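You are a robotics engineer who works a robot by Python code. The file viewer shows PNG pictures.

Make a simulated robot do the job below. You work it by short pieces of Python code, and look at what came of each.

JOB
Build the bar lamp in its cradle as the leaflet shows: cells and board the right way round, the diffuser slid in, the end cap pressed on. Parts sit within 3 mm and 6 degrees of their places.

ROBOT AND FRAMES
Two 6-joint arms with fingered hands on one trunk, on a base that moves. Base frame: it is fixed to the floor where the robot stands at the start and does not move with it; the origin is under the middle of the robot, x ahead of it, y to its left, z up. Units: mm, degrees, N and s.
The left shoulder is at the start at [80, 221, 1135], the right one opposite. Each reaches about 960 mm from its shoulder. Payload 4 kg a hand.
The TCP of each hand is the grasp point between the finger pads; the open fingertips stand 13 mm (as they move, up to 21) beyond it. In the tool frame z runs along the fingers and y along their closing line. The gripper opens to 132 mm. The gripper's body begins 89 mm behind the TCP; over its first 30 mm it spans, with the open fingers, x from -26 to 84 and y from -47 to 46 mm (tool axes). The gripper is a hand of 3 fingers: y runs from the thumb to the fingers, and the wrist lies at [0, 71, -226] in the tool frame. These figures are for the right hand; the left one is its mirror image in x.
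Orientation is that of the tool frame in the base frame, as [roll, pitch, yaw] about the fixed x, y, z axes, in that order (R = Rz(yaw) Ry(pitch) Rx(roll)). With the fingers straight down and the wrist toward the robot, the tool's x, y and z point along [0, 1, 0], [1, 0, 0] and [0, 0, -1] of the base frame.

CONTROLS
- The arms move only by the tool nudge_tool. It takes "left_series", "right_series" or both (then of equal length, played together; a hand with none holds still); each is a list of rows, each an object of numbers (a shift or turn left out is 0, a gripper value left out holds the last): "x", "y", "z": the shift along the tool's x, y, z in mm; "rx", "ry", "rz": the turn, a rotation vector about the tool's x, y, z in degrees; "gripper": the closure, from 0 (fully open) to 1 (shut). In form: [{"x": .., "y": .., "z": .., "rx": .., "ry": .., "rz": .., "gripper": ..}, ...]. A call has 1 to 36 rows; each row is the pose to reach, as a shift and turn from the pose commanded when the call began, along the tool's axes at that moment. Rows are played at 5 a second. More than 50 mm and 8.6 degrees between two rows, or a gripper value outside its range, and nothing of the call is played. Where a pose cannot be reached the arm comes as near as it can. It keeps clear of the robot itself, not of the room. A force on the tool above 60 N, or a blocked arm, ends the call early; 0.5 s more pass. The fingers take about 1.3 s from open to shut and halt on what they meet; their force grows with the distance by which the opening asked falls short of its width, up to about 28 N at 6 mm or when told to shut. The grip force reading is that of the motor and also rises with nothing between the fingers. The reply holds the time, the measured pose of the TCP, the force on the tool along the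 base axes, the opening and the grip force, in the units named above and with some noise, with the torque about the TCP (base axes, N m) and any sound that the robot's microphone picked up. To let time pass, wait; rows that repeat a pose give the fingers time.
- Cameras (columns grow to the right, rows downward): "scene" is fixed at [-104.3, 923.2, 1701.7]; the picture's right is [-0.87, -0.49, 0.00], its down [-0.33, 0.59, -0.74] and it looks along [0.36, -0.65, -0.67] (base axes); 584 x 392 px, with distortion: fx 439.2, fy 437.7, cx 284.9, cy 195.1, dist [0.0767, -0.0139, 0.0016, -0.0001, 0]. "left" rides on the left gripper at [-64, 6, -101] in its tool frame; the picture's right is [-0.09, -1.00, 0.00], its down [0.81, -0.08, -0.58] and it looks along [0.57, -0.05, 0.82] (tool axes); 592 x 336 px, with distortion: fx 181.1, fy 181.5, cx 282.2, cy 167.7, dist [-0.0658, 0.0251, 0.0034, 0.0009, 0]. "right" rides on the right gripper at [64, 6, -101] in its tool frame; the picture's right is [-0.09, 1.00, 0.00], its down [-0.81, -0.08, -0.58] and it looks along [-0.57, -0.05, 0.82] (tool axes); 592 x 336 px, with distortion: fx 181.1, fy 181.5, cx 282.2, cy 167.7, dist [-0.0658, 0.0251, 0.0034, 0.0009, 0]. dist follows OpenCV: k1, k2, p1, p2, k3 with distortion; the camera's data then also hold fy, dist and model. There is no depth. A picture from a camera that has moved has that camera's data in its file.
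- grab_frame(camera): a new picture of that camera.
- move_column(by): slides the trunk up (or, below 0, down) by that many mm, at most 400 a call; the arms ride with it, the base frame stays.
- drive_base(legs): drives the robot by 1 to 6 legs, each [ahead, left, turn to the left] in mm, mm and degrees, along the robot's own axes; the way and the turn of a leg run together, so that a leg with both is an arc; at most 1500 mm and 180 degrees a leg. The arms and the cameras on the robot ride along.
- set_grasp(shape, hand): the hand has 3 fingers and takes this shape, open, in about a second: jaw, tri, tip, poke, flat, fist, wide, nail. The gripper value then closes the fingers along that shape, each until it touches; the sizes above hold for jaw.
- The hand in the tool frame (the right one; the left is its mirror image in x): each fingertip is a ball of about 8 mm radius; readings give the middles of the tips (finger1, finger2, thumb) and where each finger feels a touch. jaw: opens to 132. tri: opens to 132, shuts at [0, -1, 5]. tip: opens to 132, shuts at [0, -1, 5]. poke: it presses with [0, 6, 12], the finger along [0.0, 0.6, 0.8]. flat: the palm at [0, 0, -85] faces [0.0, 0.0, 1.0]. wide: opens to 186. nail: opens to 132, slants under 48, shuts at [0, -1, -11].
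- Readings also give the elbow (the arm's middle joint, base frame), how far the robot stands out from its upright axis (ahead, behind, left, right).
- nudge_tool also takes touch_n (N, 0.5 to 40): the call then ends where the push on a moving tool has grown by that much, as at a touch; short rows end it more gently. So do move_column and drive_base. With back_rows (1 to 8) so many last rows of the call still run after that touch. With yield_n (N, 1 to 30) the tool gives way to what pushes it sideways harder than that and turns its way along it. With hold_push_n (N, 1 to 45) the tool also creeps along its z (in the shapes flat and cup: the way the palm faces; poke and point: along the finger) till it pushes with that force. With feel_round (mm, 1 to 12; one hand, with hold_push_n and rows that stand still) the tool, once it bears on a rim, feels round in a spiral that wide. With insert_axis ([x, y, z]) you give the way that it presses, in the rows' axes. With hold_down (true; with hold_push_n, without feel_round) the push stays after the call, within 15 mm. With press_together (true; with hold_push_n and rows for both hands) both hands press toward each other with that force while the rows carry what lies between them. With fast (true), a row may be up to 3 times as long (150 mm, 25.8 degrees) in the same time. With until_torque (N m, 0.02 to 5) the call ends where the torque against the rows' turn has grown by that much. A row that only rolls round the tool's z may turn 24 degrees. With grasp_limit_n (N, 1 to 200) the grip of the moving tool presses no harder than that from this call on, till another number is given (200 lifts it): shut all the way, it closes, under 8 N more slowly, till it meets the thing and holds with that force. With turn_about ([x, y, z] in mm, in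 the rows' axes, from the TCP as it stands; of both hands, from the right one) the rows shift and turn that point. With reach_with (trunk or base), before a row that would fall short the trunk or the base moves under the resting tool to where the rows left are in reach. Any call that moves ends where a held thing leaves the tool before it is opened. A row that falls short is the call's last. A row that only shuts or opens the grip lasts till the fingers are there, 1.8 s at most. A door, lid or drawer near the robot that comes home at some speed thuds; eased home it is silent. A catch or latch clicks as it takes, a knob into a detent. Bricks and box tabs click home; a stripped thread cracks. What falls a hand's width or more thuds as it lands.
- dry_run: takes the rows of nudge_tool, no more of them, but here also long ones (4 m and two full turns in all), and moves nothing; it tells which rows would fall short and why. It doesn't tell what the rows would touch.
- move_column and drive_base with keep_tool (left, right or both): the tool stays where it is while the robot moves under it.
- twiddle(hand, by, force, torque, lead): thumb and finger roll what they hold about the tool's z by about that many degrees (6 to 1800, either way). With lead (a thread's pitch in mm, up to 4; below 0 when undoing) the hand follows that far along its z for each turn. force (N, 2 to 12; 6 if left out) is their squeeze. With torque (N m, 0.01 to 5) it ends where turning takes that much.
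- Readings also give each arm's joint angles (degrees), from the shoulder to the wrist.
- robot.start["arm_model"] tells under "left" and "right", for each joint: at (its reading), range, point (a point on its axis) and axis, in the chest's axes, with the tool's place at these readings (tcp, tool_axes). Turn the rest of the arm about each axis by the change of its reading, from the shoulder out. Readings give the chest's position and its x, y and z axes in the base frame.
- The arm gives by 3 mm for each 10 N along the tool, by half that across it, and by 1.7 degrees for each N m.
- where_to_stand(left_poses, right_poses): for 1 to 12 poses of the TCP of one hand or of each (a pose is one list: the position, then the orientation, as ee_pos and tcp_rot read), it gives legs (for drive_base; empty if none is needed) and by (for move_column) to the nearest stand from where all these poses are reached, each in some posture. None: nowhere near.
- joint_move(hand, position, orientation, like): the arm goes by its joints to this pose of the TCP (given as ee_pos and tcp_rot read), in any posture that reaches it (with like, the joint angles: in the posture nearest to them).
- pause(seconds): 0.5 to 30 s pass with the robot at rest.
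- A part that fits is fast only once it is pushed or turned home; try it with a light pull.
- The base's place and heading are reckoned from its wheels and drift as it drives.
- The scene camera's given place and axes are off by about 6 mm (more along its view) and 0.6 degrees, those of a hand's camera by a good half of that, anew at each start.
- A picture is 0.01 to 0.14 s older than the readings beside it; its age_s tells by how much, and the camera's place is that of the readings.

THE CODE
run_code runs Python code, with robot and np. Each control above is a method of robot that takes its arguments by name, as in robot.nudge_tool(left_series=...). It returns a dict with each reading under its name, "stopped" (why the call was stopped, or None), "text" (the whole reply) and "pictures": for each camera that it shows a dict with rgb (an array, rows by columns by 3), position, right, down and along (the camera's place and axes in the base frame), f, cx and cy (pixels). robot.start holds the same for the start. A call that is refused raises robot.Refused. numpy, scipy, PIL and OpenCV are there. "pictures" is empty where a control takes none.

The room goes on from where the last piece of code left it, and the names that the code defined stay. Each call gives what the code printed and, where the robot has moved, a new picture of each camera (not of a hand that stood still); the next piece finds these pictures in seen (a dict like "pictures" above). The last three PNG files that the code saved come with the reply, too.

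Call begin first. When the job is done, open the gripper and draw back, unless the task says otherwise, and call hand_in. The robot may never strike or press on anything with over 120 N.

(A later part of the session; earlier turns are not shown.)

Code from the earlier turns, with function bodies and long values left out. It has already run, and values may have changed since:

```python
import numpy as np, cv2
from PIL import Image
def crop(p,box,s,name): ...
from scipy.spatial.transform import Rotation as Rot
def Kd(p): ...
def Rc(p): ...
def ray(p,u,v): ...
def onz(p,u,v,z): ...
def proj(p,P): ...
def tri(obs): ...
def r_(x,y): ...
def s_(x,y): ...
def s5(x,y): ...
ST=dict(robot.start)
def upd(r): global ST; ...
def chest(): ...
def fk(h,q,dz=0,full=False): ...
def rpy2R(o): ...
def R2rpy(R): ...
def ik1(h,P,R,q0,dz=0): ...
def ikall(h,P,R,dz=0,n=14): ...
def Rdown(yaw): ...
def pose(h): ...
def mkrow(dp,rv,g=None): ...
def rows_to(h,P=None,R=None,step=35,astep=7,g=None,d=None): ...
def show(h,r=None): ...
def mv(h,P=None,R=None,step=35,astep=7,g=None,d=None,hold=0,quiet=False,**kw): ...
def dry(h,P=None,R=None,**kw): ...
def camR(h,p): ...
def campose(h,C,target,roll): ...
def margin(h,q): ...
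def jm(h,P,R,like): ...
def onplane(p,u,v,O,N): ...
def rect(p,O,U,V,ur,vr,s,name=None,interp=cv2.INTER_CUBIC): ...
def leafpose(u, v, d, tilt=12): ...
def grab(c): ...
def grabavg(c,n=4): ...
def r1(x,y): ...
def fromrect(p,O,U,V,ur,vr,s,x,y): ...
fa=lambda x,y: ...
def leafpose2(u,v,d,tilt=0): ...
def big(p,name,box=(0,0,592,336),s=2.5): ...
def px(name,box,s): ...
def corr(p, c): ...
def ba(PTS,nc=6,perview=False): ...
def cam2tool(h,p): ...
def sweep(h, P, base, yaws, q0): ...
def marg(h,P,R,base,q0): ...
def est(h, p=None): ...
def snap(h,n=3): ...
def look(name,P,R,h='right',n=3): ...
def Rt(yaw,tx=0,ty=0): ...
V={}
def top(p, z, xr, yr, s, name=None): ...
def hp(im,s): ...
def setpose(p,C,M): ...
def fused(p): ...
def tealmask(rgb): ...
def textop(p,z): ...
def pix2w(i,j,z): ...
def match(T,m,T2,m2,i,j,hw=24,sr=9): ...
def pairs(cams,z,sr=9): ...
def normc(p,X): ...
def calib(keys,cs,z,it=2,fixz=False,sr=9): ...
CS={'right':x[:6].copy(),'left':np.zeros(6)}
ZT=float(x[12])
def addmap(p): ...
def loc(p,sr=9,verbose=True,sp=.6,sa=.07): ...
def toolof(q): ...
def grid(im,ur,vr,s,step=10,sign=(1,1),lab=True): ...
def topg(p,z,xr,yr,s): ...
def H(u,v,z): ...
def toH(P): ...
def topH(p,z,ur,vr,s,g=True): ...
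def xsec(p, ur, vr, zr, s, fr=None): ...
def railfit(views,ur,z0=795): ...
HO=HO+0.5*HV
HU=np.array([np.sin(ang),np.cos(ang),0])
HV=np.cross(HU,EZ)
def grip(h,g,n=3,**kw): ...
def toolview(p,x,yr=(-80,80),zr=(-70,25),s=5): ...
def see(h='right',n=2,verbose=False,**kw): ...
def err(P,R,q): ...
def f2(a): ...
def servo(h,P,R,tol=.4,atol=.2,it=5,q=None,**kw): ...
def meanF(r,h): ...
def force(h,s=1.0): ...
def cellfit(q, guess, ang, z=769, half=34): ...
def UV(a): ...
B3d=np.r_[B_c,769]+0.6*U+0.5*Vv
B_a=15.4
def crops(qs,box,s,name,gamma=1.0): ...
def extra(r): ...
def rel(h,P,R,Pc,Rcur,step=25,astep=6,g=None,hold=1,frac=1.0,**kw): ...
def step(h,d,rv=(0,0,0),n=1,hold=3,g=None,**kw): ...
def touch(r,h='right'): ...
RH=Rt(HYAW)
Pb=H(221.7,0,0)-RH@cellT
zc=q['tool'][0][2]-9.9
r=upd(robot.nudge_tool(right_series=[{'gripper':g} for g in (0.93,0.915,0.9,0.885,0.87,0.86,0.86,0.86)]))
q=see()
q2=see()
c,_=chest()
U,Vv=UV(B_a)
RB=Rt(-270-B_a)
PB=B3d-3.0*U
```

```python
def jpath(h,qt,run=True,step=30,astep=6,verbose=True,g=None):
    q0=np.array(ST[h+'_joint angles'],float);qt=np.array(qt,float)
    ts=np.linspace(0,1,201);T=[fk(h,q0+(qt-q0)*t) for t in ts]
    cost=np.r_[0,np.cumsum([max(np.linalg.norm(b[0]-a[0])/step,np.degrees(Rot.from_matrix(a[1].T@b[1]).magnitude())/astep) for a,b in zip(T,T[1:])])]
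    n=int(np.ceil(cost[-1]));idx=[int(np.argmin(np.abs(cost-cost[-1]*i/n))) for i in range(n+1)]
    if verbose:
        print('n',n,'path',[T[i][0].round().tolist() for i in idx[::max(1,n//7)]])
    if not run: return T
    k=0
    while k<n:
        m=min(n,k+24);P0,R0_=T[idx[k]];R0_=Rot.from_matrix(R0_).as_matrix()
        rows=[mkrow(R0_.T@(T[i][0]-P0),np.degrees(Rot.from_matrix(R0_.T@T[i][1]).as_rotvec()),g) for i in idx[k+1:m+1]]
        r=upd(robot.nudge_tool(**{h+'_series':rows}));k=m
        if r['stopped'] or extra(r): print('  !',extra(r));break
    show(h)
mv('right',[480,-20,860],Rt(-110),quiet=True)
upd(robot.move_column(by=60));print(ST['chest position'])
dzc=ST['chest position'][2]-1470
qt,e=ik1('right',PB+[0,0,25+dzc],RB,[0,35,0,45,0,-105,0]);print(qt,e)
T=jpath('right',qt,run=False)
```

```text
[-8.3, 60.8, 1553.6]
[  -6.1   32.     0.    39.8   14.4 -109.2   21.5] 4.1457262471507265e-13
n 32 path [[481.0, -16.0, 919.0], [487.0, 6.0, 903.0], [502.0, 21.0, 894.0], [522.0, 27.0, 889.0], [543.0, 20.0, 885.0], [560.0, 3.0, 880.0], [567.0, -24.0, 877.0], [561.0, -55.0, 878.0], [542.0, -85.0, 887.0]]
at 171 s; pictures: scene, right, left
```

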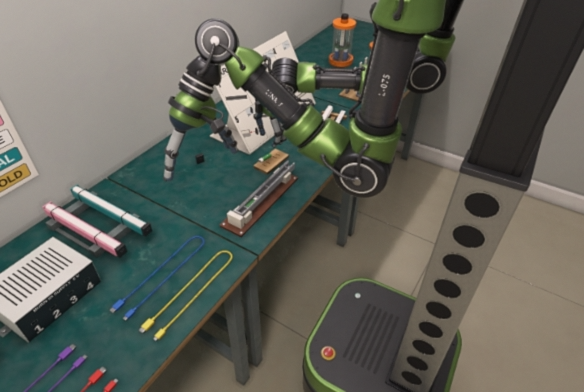

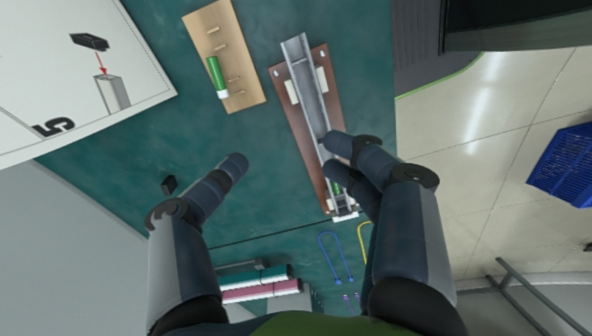

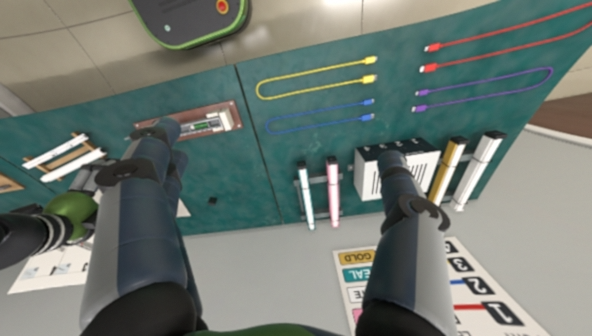

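```python
jpath('right',qt,verbose=False,g=0.75)
q1=see(verbose=True)
upd(robot.move_column(by=-50));q2=see(verbose=True);show('right')
Image.fromarray(np.vstack([cellfit(q,B3d,B_a) for q in (q1,q2)])).save('a.png')
```

```text
right pos [544.9, -83.8, 885.4] rot [-179.9, 0.1, 74.3] F [0.5, 0.7, -0.1] T [0.01, -0.01, -0.02] open 32.0 grip 0.1 q [-6.2, 32.0, 0.0, 39.8, 14.6, -109.1, 22.0] 
loc n 107 med 0.19 dpos [-0.72, -0.63, 0.4] drot [0.03, -0.12, -0.1]
loc n 76 med 0.2 dpos [-0.42, -0.04, 0.06] drot [-0.0, -0.04, -0.11]
right pos [543.6, -84.1, 836.1] rot [-179.8, 0.2, 74.4] F [0.2, 0.6, 0.1] T [-0.02, 0.06, 0.01] open 32.0 grip 0.1 q [-6.1, 32.7, 0.0, 38.1, 14.4, -108.3, 21.6]
at 180 s; pictures: scene, right, left, a.png
```

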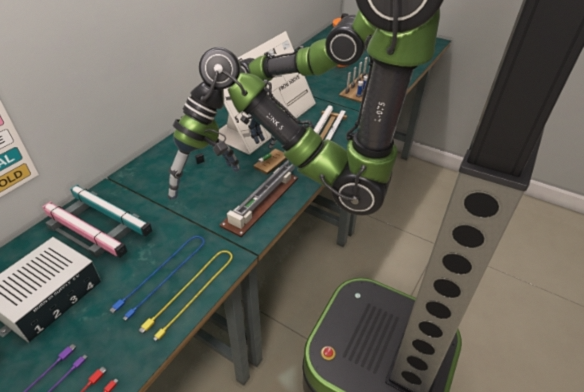

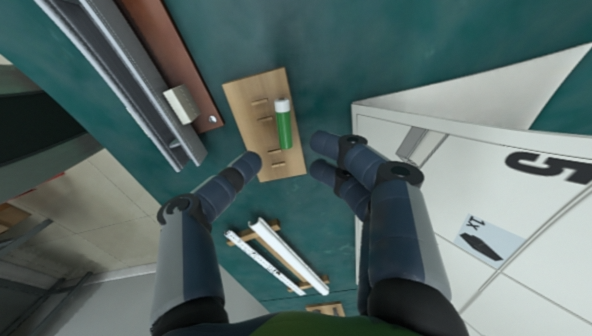

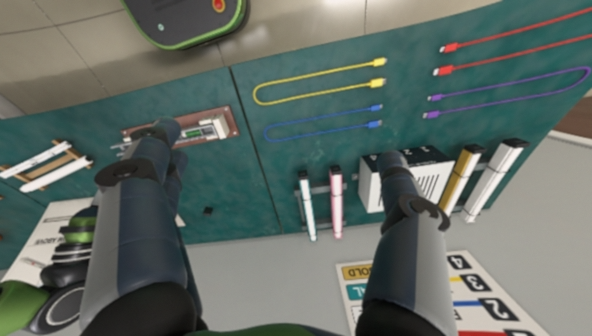

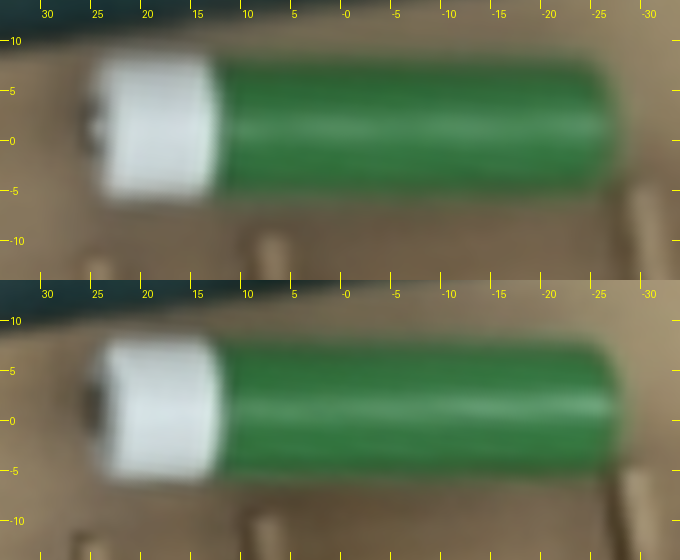

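```python
U,Vv=UV(B_a);B3d=B3d+1.2*Vv;B_a=15.2;RB=Rt(-270-B_a);PB=B3d-2.5*U;PB[2]=778.6
upd(robot.move_column(by=-36));grip('right',0.83)
q=servo('right',PB+[0,0,10],RB,tol=.8,atol=.5,step=4)
rel('right',PB,q['tool'][1],*q['tool'],step=1.2,touch_n=3);q=see();print(f2(err(PB,RB,q)[0]),force('right',0.6));show('right')
crops([q],(200,80,380,230),6,'a.png')
```

```text
0.83 open 22.9 force 0.0 [[12.2, 18.4, 5.2], [-12.1, 19.5, 5.8], [0.1, -20.1, 4.2]]  ['left_mean force: [0.02, -0.2, 0.08]', 'right_mean force: [-0.05, 0.1, 0.0]', "right joints allow a turn about the tool's z of: [150.0, -200.0]"]
  err [0.07, -0.13, -11.18] [0.12, -0.37, 0.26] F [0.7, 0.2, -0.1]
  err [0.42, 0.08, 0.26] [-0.15, -0.1, -0.24] F [-0.3, 0.4, -0.9]
[-1.04, -0.29, -1.39] [ 0.1 -0.3  0.2]
right pos [543.9, -85.1, 780.5] rot [-179.9, -0.2, 75.0] F [-0.1, 0.0, -0.6] T [0.01, 0.0, 0.01] open 22.9 grip 0.0 q [-6.1, 36.3, 0.0, 28.0, 13.8, -101.8, 19.3]
at 187 s; pictures: scene, right, left, a.png
```

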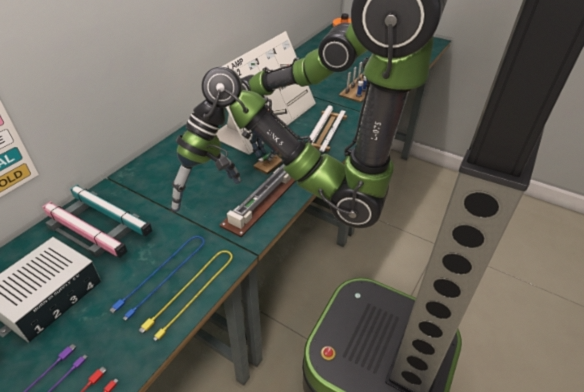

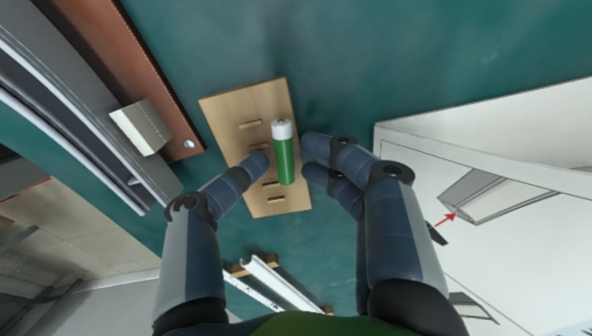

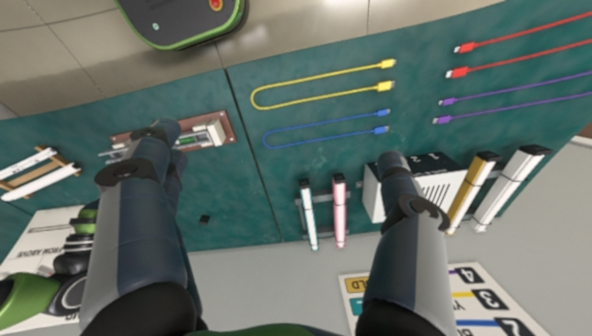

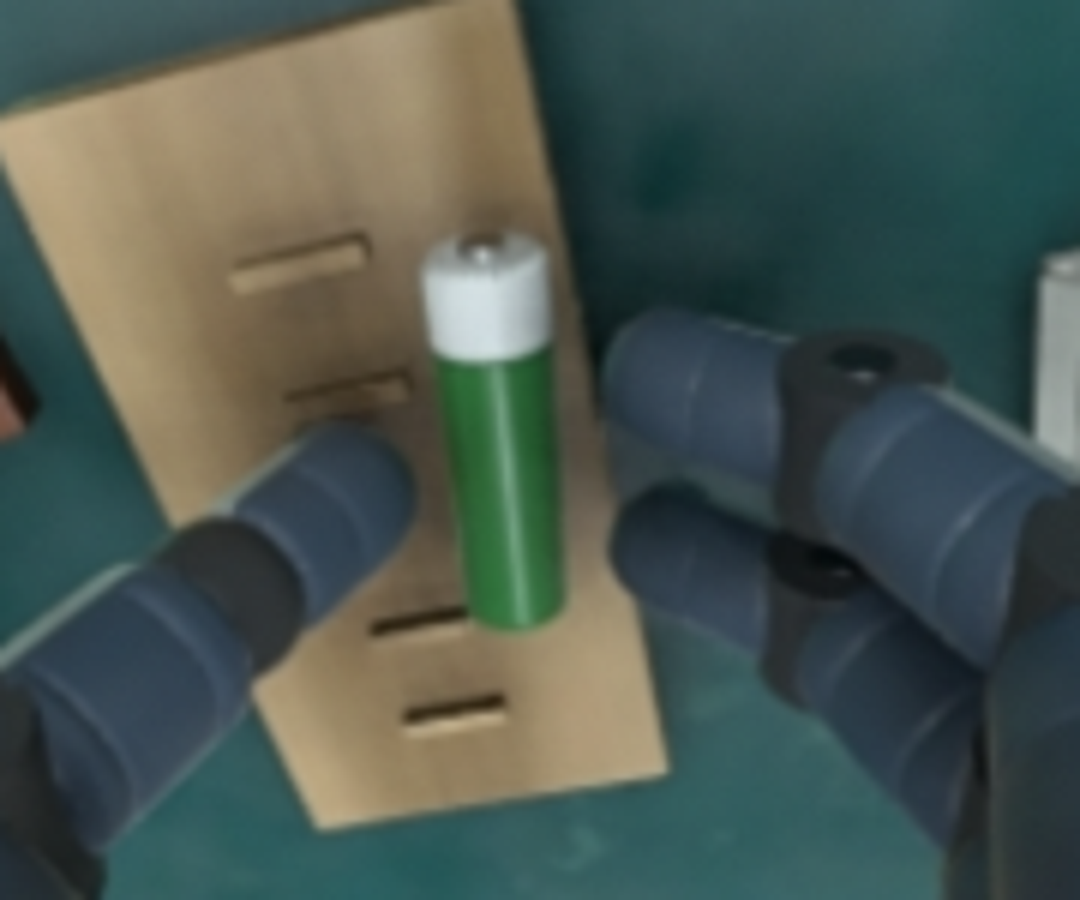

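```python
rel('right',PB,q['tool'][1],*q['tool'],step=0.7);q=see();print(f2(err(PB,RB,q)[0]),force('right',0.6))
grip('right',1.0,n=6,grasp_limit_n=6)
c1=see();cellT=c1['tool'][1].T@(B3d-c1['tool'][0]);print(f2(cellT))
step('right',[0,0,15],n=4);c2=see();show('right')
crops([c1,c2],(220,90,350,220),6,'a.png')
```

```text
[1.14, -0.35, 0.4] [-0.2 -0.8 -0.1]
1.0 open 9.0 force 6.6 [[11.5, 13.3, 5.0], [-12.2, 13.0, 4.7], [0.2, -11.7, 4.2]]  ['left_mean force: [0.23, 0.0, -0.17]', 'right_mean force: [-0.13, 0.1, 0.3]', 'right_touch: [[12.3, 6.9, 7.1], [-11.2, 6.7, 6.4], [-0.2, -5.8, 7.9]]', "right joints allow a turn about the tool's z of: [150.0, -200.0]"]
[2.31, 1.2, 9.26]
right pos [542.4, -85.6, 794.7] rot [-179.9, -0.2, 75.0] F [-0.7, -0.4, -0.5] T [0.06, -0.01, -0.01] open 9.0 grip 5.9 q [-6.1, 32.6, 0.0, 37.3, 14.2, -107.3, 20.7]
at 193 s; pictures: scene, right, a.png
```

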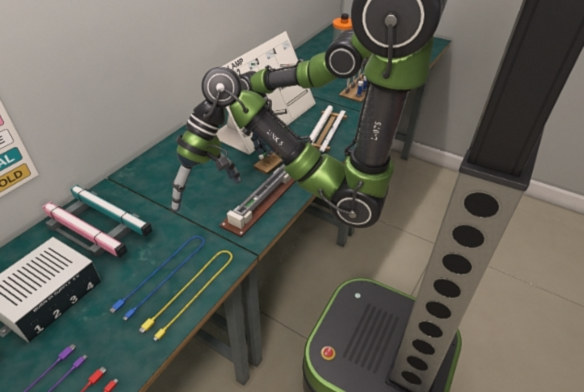

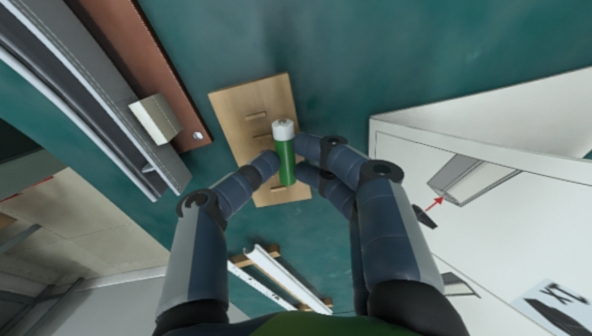

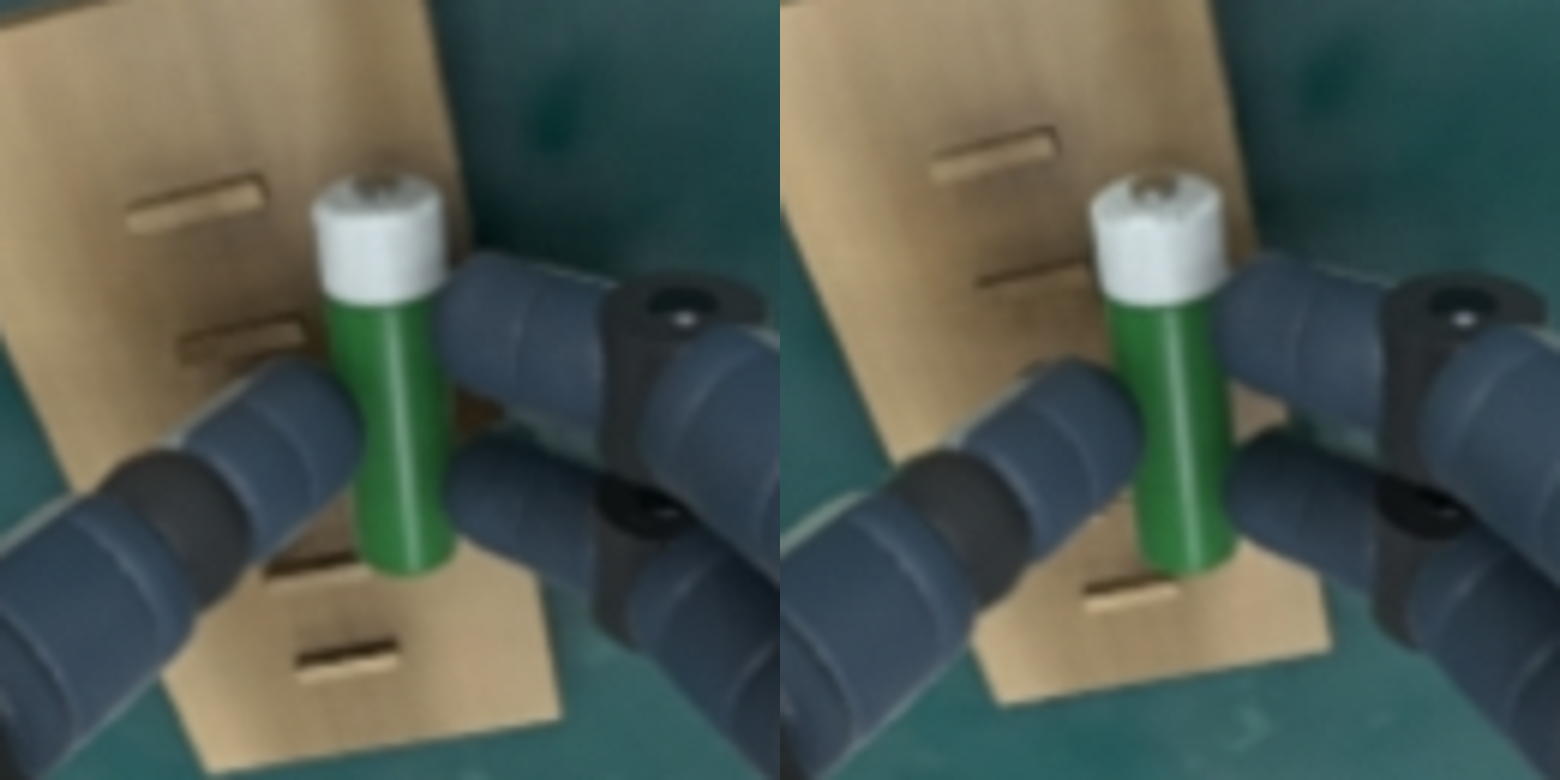

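```python
upd(robot.move_column(by=70))
cellT[1]=0.4
Pb=H(165.4,0,0)-RH@cellT;Pb[2]=811.2
qt,e=ik1('right',Pb+[0,0,65],RH,[-35,5,0,80,-30,-55,-130]);print(qt,e)
T=jpath('right',qt,run=False);print(min(t[0][2] for t in T))
assert min(t[0][2] for t in T)>835
jpath('right',qt,verbose=False)
q=servo('right',Pb+[0,0,8],RH,tol=.8,atol=.5,step=15)
q=servo('right',Pb,RH,tol=.6,atol=.45,q=q,step=2)
print(force('right'))
zc=q['tool'][0][2]-cellT[2]
Image.fromarray(np.vstack([topH(q,zc,(110,255),(-18,18),10),topH(q,786,(110,255),(-18,18),10)])).save('a.png')
```

```text
[ -38.7    3.6    0.    81.9  -30.8  -57.7 -127.5] 1.7517767787415065e-13
n 34 path [[542.0, -85.0, 865.0], [558.0, -42.0, 854.0], [561.0, 2.0, 851.0], [551.0, 40.0, 852.0], [532.0, 70.0, 854.0], [507.0, 90.0, 856.0], [483.0, 98.0, 857.0], [464.0, 97.0, 861.0], [454.0, 89.0, 869.0]]
851.1964884401807
right pos [454.2, 84.2, 875.9] rot [-180.0, 0.0, -93.7] F [-0.4, -0.2, -0.8] T [0.0, 0.03, -0.03] open 8.3 grip 5.7 q [-38.6, 3.9, 0.0, 81.6, -31.0, -57.6, -127.4] 
  err [-1.86, 1.55, -56.71] [0.05, 0.19, 0.01] F [-0.4, -0.2, -0.8]
  err [-0.53, -1.41, 0.28] [0.1, 0.11, 0.09] F [0.5, 1.3, 0.1]
  err [0.18, -0.19, 0.2] [-0.34, -0.12, 0.06] F [-0.5, 0.1, 0.2]
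  err [0.18, -0.19, -7.8] [-0.34, -0.12, 0.06] F [-0.5, 0.1, 0.2]
  err [1.19, 0.68, -0.67] [0.14, -0.0, 0.06] F [0.2, 0.8, 0.4]
  err [-0.43, 0.59, 0.14] [0.12, -0.01, 0.09] F [0.0, -0.4, -0.2]
[ 0.1 -0.1 -0.1]
at 207 s; pictures: scene, right, left, a.png
```

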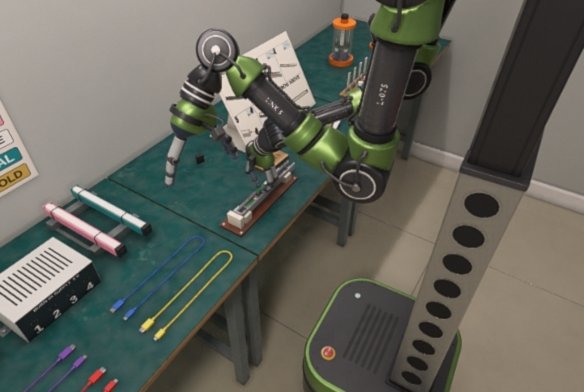

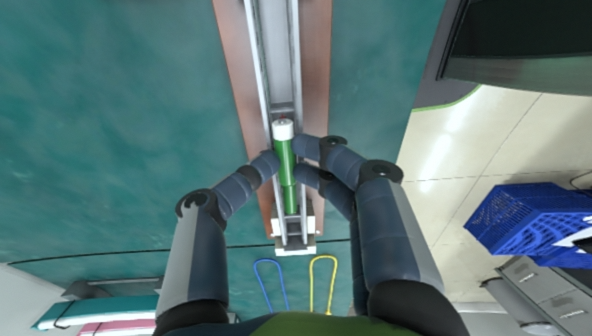

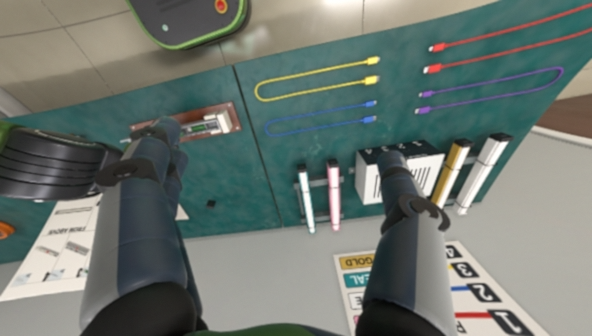

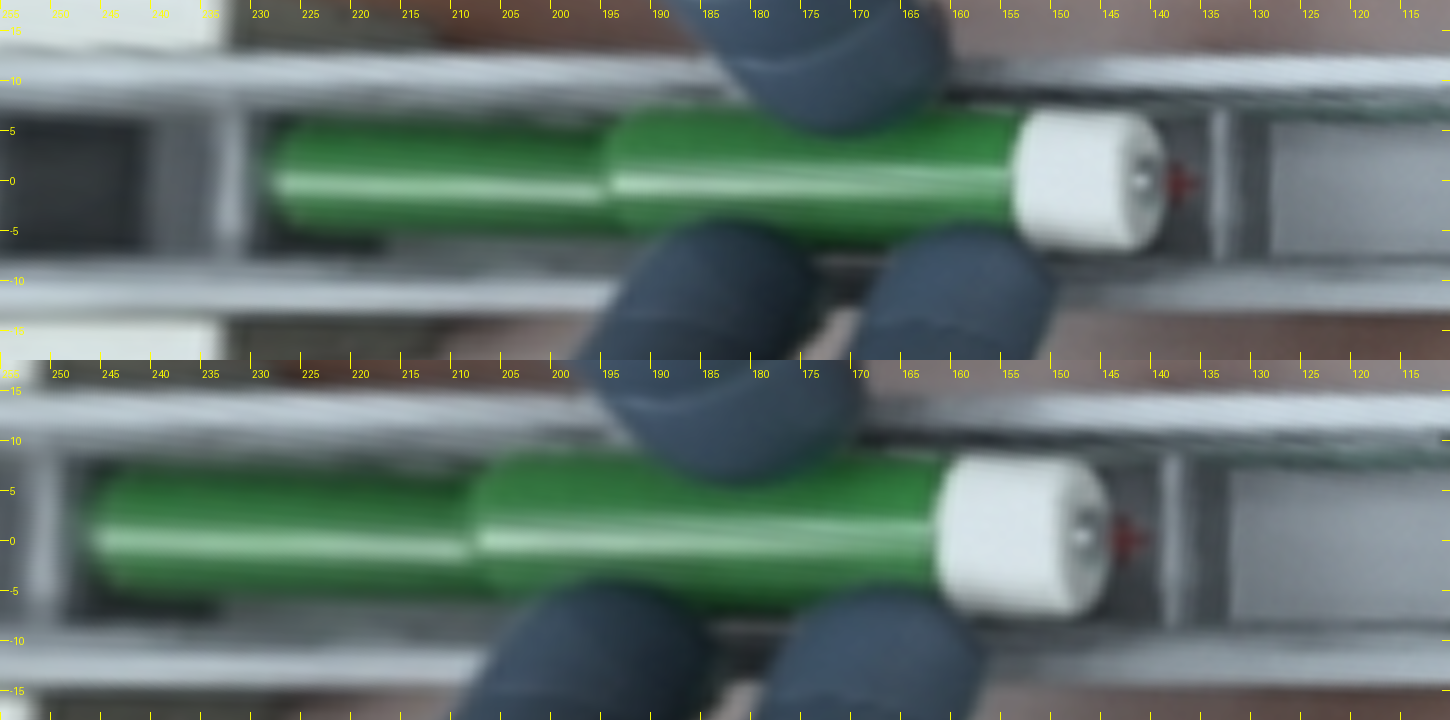

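```python
Pb=Pb+0.3*HU
q=servo('right',Pb,RH,tol=.5,atol=.45,q=q,step=2)
print(toH(q['tool'][0]+q['tool'][1]@cellT))
e=toH(q['tool'][0]+q['tool'][1]@cellT)
if abs(e[0]-165.7)<.8 and abs(e[1])<.9:
    r=upd(robot.nudge_tool(right_series=[{'gripper':g} for g in (0.93,0.915,0.9,0.885,0.87,0.86,0.86,0.86)]));print(extra(r),touch(r),ST['right_opening'])
    q=see()
    step('right',[0,0,25],n=2);grip('right',0.6);step('right',HU*70,n=3);q2=see()
    Image.fromarray(np.vstack([topH(q,785.5,(120,265),(-18,18),10),topH(q2,785.5,(120,265),(-18,18),10)])).save('a.png')
```

```text
err [-0.41, 0.89, 0.14] [0.12, -0.01, 0.09] F [0.9, -0.3, -0.1]
  err [-0.7, -0.07, 0.62] [0.18, -0.02, -0.35] F [-0.3, -0.3, -1.1]
  err [-0.01, -1.12, 0.32] [-0.21, -0.36, 0.08] F [0.9, 0.1, -0.9]
  err [0.25, 0.35, 0.07] [-0.04, 0.25, 0.12] F [0.4, 0.2, -0.8]
[165.3  -0.2 801.9]
[] [] 18.1
0.6 open 52.0 force 0.0 [[11.8, 34.0, 5.4], [-12.0, 34.3, 5.4], [0.3, -34.8, 3.8]]  ['left_mean force: [0.09, 0.09, 0.06]', 'right_mean force: [0.08, 0.14, -0.17]', "right joints allow a turn about the tool's z of: [320.0, -30.0]"]
at 214 s; pictures: scene, right, a.png
```

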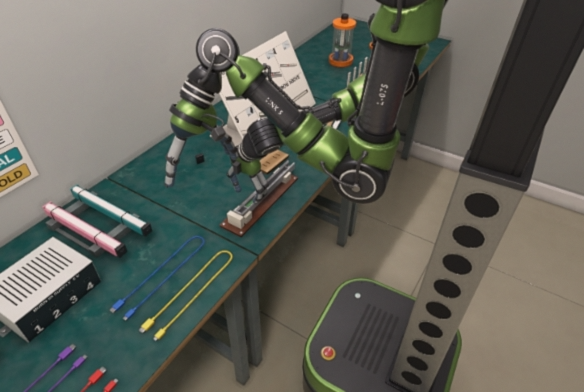

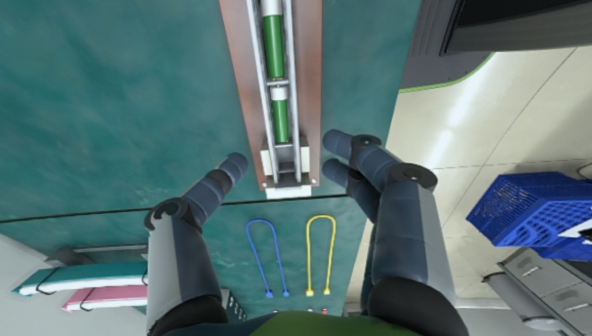

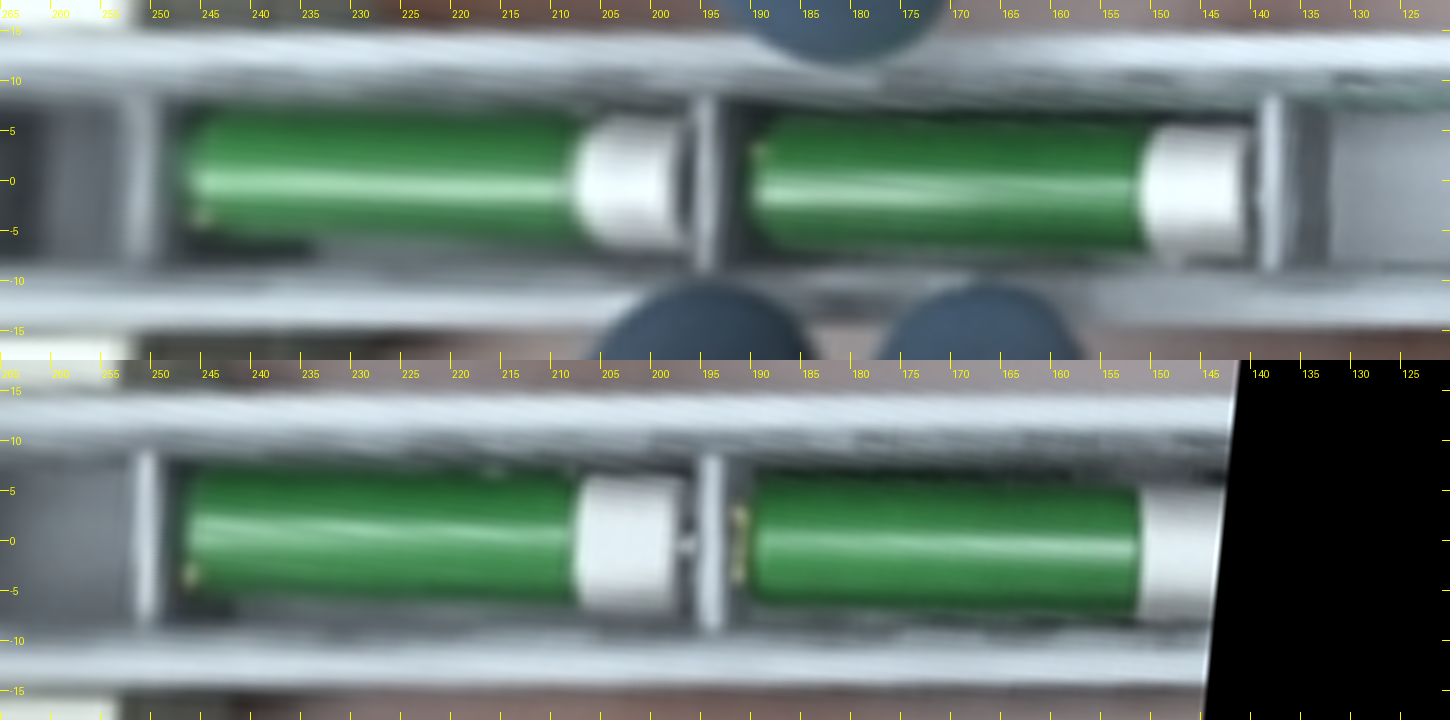

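```python
grip('right',0.0)
mv('right',[450,0,900],Rt(-130),quiet=True)
upd(robot.move_column(by=1510-ST['chest position'][2]))
CAL=[([450,-150,880],Rt(-150)),([450,-250,860],Rt(-170)),([440,-370,860],Rt(-170)),([440,-450,860],Rt(-175)),([440,-400,870],Rt(-205)),([430,-380,860],Rt(-235,10,0)),([430,-330,850],Rt(-260,10,10)),([440,-420,830],Rt(-260,0,0))]
q=ST['right_joint angles'];ok=[]
for i,(P,R) in enumerate(CAL):
    q1,e=ik1('right',np.array(P,float),R,q);print(i,q1,round(e,1),round(margin('right',q1)))
    if e<1 and margin('right',q1)>3: q=q1;ok.append(i)
for i in ok:
    P,R=CAL[i];look('s%d'%i,P,R)
ims=[V['s%d'%i]['rgb'] for i in ok]
while len(ims)%3: ims.append(ims[0]*0)
Image.fromarray(np.vstack([np.hstack(ims[i:i+3]) for i in range(0,len(ims),3)])).save('a.png')
```

```text
0.0 open 130.6 force 0.0 [[11.7, 74.2, 5.0], [-12.0, 74.3, 4.8], [0.3, -75.2, 4.1]]  ['left_mean force: [0.27, 0.04, -0.03]', 'right_mean force: [-0.19, 0.02, 0.1]', "right joints allow a turn about the tool's z of: [80.0, -30.0]"]
0 [ -11.8   -4.3    0.    95.9  -38.3  -79.7 -105.2] 0.0 35
1 [  3.   -1.4   0.   89.5 -39.4 -80.2 -98.9] 0.0 35
2 [  21.2    1.     0.    86.8  -36.1  -68.7 -113.6] 0.0 46
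3 [  30.9    7.4    0.    79.1  -35.   -65.  -117. ] 0.0 50
4 [ 23.6   9.1   0.   78.7 -40.  -89.2 -87.5] 0.0 26
5 [  19.2   16.9    0.    63.7  -41.3 -109.7  -58.3] 0.0 5
6 [  21.6   31.9    0.    34.1  -19.9 -115.   -37.5] 18.8 0
7 [  29.2   23.6    0.    51.   -25.1 -106.1  -39.5] 0.0 9
right pos [452.4, -149.8, 877.0] rot [-180.0, 0.0, -150.2] F [-0.1, -0.4, 0.5] T [0.01, 0.05, 0.01] open 130.6 grip 0.2 q [-11.8, -4.1, 0.0, 95.6, -38.5, -79.5, -105.0] 
right pos [448.7, -252.7, 860.8] rot [-179.8, -0.2, -169.5] F [0.1, 0.0, -0.1] T [0.0, 0.02, 0.03] open 130.6 grip 0.0 q [3.1, -2.0, 0.0, 90.5, -39.6, -80.2, -99.6] 
right pos [438.2, -366.7, 857.3] rot [180.0, 0.1, -169.9] F [0.3, 0.2, -0.6] T [-0.01, -0.02, -0.04] open 130.6 grip 0.1 q [20.9, 0.2, 0.0, 87.6, -36.2, -68.7, -113.1] 
right pos [440.6, -449.9, 861.3] rot [179.7, 0.0, -175.4] F [-0.3, 0.7, 0.0] T [0.0, 0.0, 0.0] open 130.6 grip 0.1 q [31.0, 7.1, 0.0, 80.2, -34.6, -65.9, -117.3] 
right pos [439.7, -399.9, 870.8] rot [179.9, 0.1, 154.9] F [0.4, 0.2, -0.9] T [-0.04, 0.03, 0.0] open 130.6 grip 0.1 q [23.7, 8.6, 0.0, 79.9, -39.9, -89.6, -87.9] 
right pos [430.1, -381.7, 860.5] rot [-169.9, 0.2, 124.9] F [-0.2, -0.1, -0.5] T [-0.02, 0.02, 0.02] open 130.6 grip 0.1 q [19.3, 16.5, 0.0, 64.7, -41.6, -110.0, -58.6] 
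right pos [440.1, -417.9, 831.0] rot [-179.7, -0.2, 100.3] F [0.0, 0.2, 0.0] T [-0.02, 0.0, 0.02] open 130.6 grip 0.0 q [28.9, 22.9, 0.0, 52.6, -25.2, -107.2, -40.0]
at 232 s; pictures: scene, right, left, a.png
```

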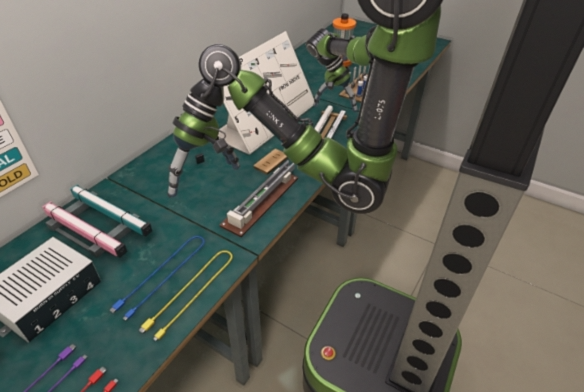

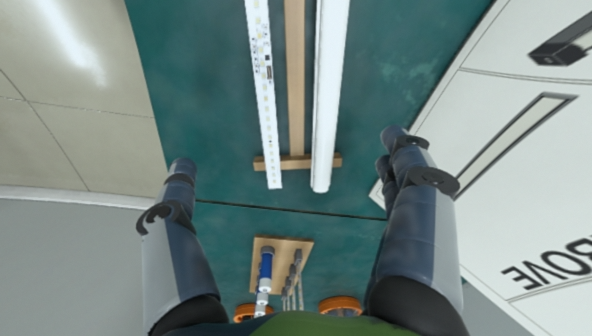

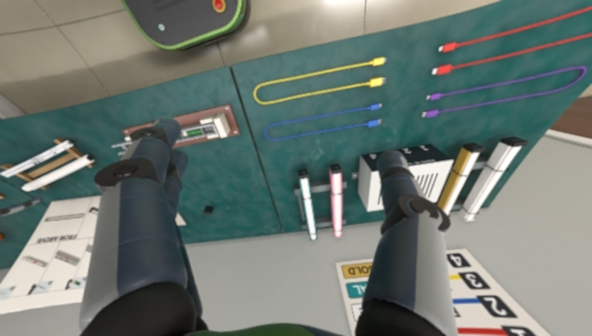

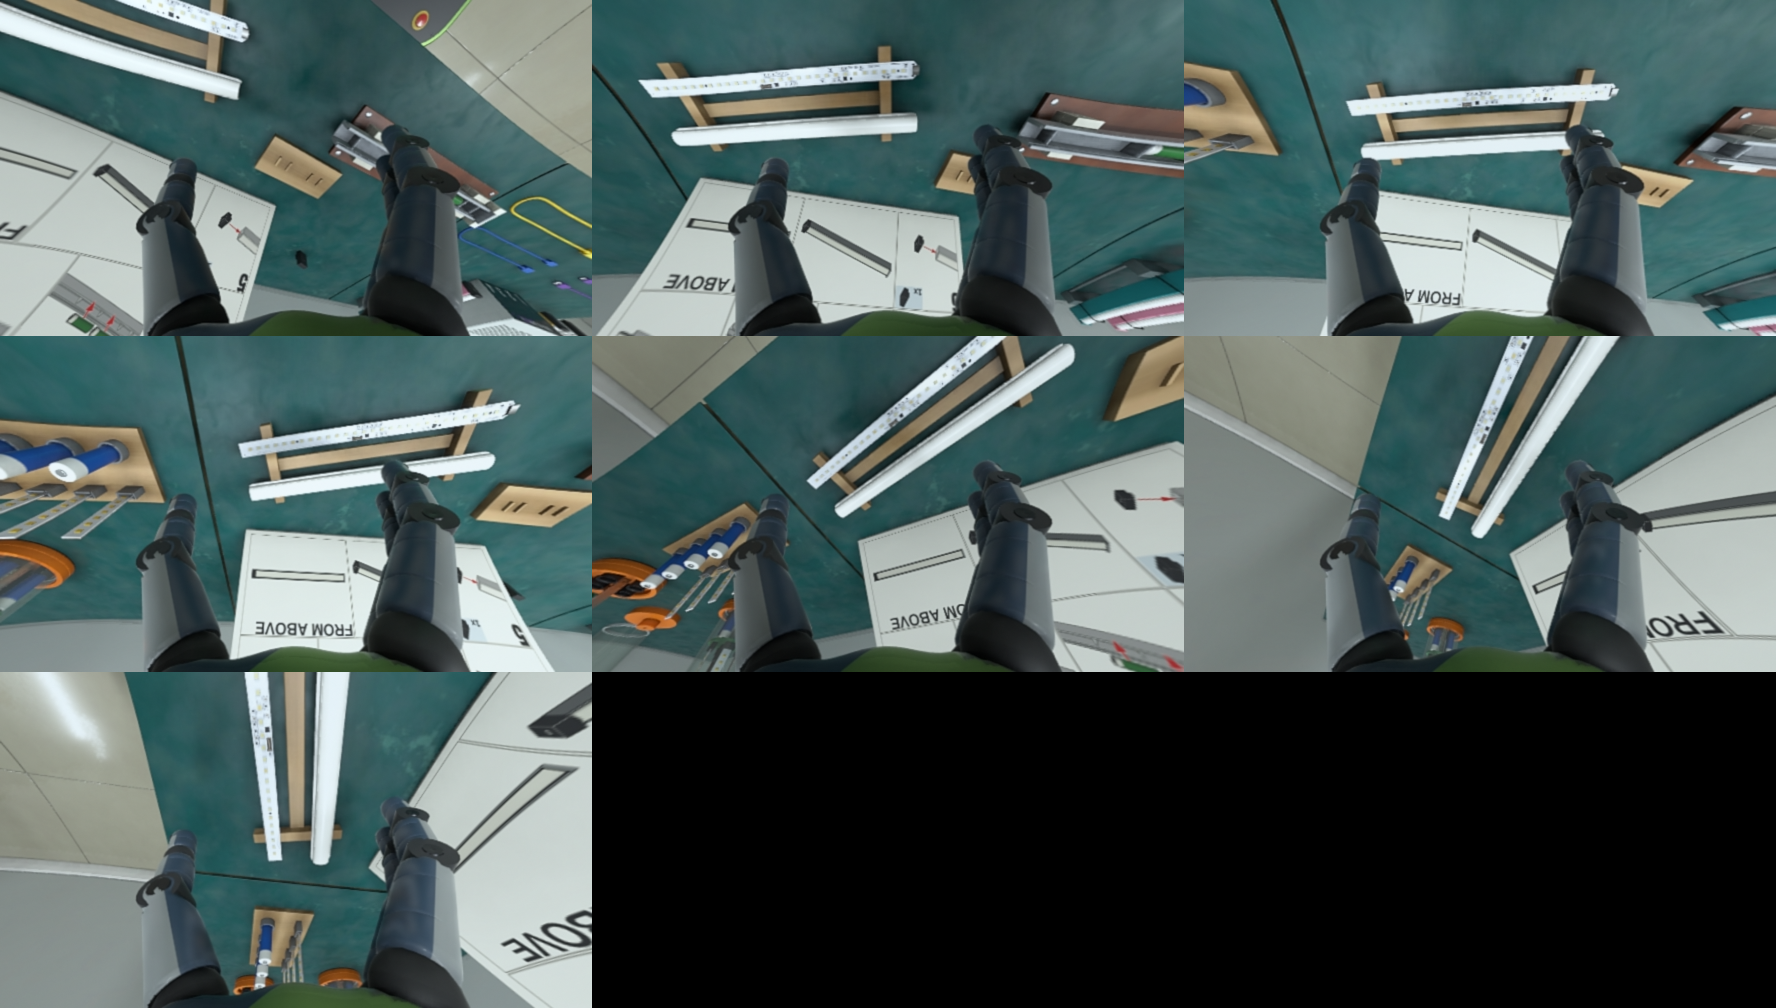

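```python
x,W=calib(list(V),CS,ZT,it=1)
CS['right']=x[:6].copy();ZT=float(x[12]);MAP=[0,0]
for k in W: addmap(W[k])
for ur,ks in [((3,20),['r1','r4','r5','r6','r7','r10']),((72,125),['r1','r3','r4','r5','r6','r7','r10']),((200,240),['r1','r3','r5','r6'])]:
    print(ur,railfit([W[k] for k in ks],ur)[0])
Image.fromarray(np.vstack([topg(W[k],772,(385,515),(-540,-215),4) for k in ['s1','s3','s7']])).save('a.png')
```

```text
3509 median mm 0.1582788884783497 
 c [0.17, 0.2, 0.2, -2.09, -2.15, -4.55, -0.0, -0.0, 0.0, -0.0, 0.0, 0.0, 749.86] 
 sd [0.03, 0.04, 0.05, 0.25, 0.56, 0.72, 0.5, 0.5, 0.5, 4.0, 4.0, 4.0, 0.86]
[[0.05, 0.01, -0.01, -0.13, 0.22, 0.9], [0.1, -0.07, -0.02, 0.17, -0.04, -0.79], [-0.04, -0.01, 0.01, -0.04, 0.15, 0.05], [0.04, 0.05, 0.04, -0.02, -0.43, -1.07], [0.08, -0.02, -0.01, -0.19, 0.18, 0.0], [-0.03, -0.0, 0.08, -0.21, -0.19, 0.17], [-0.03, 0.05, 0.03, -0.47, 0.48, -0.3], [-0.08, -0.03, -0.01, -0.26, -0.47, -0.32], [0.05, 0.06, -0.04, 0.04, 0.36, -0.01], [-0.03, 0.05, -0.03, 0.49, 0.28, -0.06], [-0.03, 0.01, -0.02, 0.02, 0.38, -0.79], [0.0, -0.01, 0.02, 0.78, 0.04, -0.01], [-0.04, -0.02, -0.04, -0.16, -0.3, 0.61], [0.01, 0.03, -0.01, 0.89, -0.18, 0.32], [-0.02, -0.05, 0.05, -0.87, -0.02, 0.16], [0.01, -0.03, -0.0, 0.16, -0.34, 0.54], [0.02, 0.0, 0.0, 0.1, -0.16, 0.03]]
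(3, 20) [(np.float64(-11.96), np.float64(795.38)), (np.float64(11.76), np.float64(794.68))]
(72, 125) [(np.float64(-12.07), np.float64(795.03)), (np.float64(11.76), np.float64(794.73))]
(200, 240) [(np.float64(-11.95), np.float64(795.51)), (np.float64(11.75), np.float64(795.02))]
at 232 s; pictures: a.png
```

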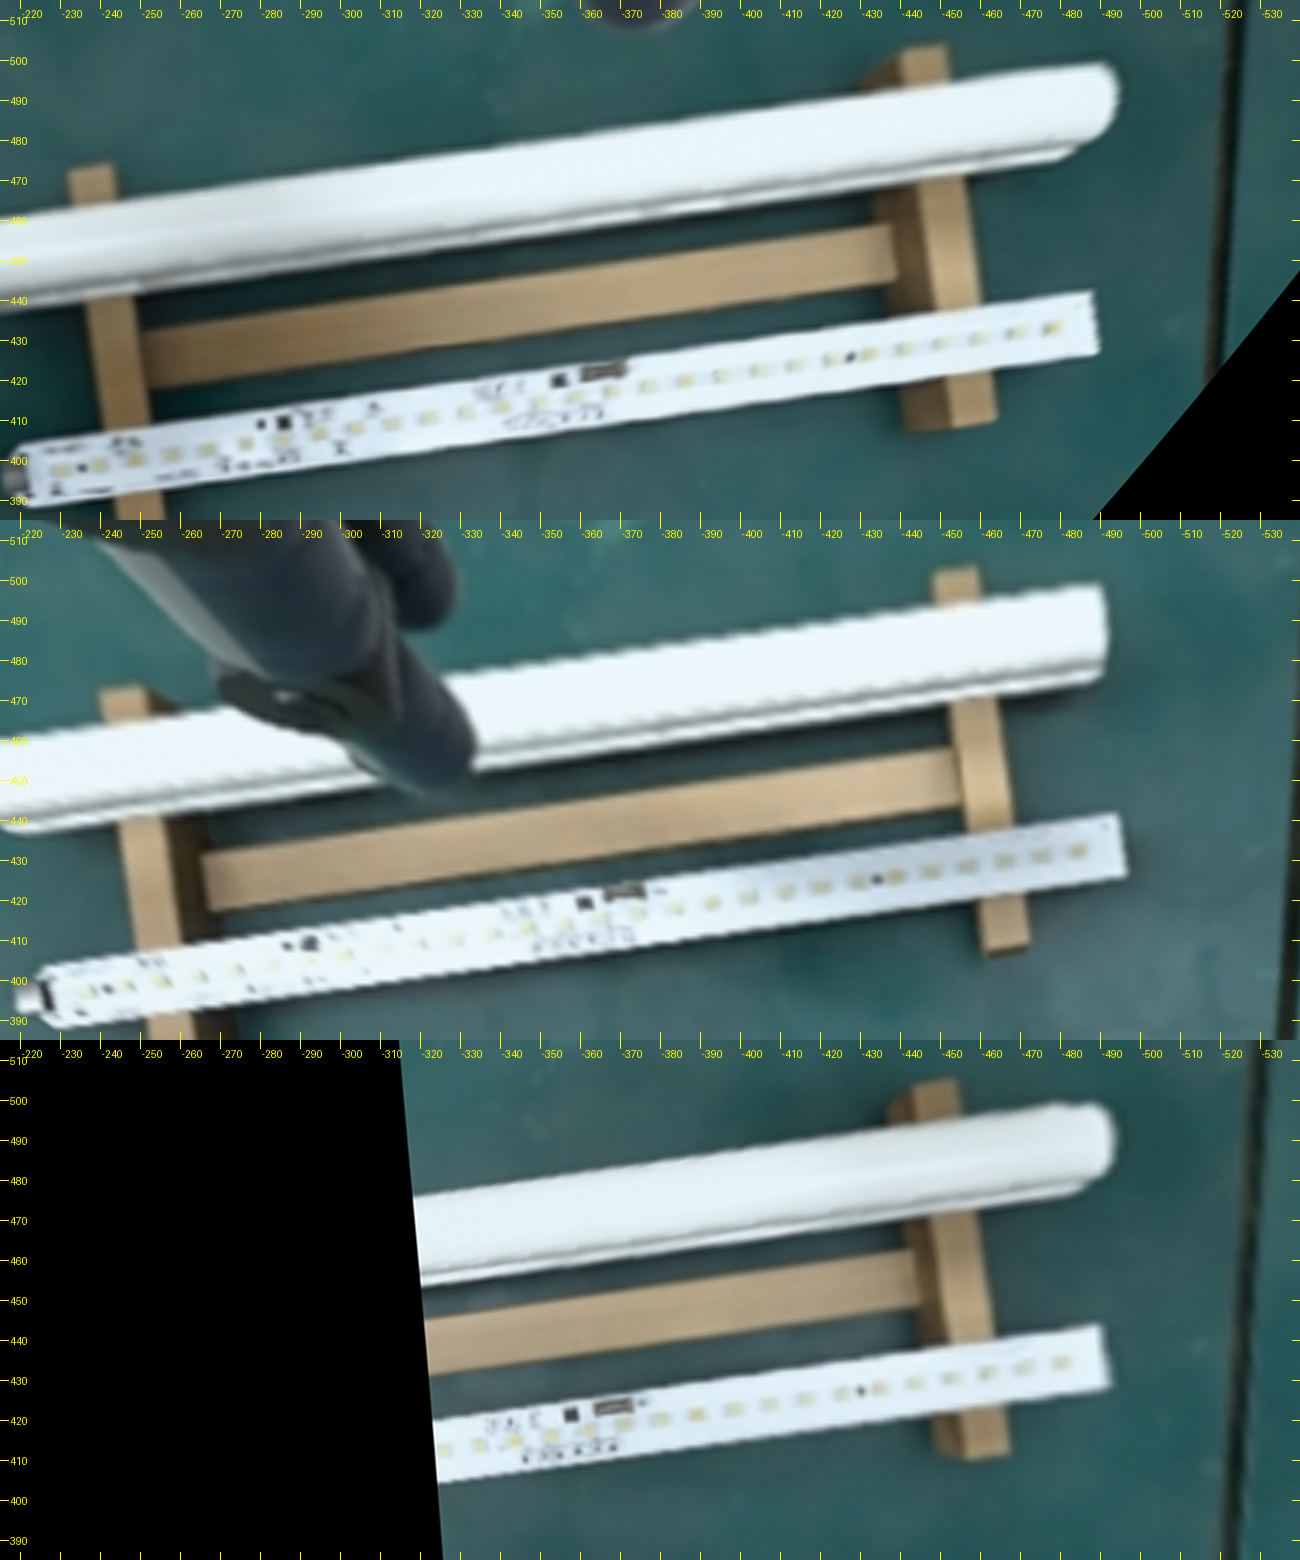

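```python
HO=HO-0.1*HV;ZRIM=795.0
def strip(p,O,a,ur,vr,s,g=True):
    U,Vv=UV(a);im=rect(p,O,-U,Vv,(-ur[1],-ur[0]),vr,s)
    return grid(im,(-ur[1],-ur[0]),vr,s,10 if s<8 else 5,(-1,1)) if g else im
BO=np.array([416.0,-360,765.6]);Ba=-8.0
Image.fromarray(np.vstack([strip(W[k],BO,Ba,(-155,160),(-15,15),5.5) for k in ['s0','s1','s2','s3','s4','s7']])).save('a.png')
DO=np.array([471.0,-352,765]);Da=-8.0
Image.fromarray(np.vstack([strip(W[k],DO,Da,(-155,160),(-20,20),5.5) for k in ['s0','s1','s2','s4','s5','s7']])).save('b.png')
U,Vv=UV(Da)
Image.fromarray(np.hstack([xsec(W[k],(-60,-20),(-20,20),(755,785),10,(DO*[1,1,0],U,Vv)) for k in ['s1','s4','s5','s7']])).save('c.png')
```

```text
at 232 s; pictures: a.png, b.png, c.png
```

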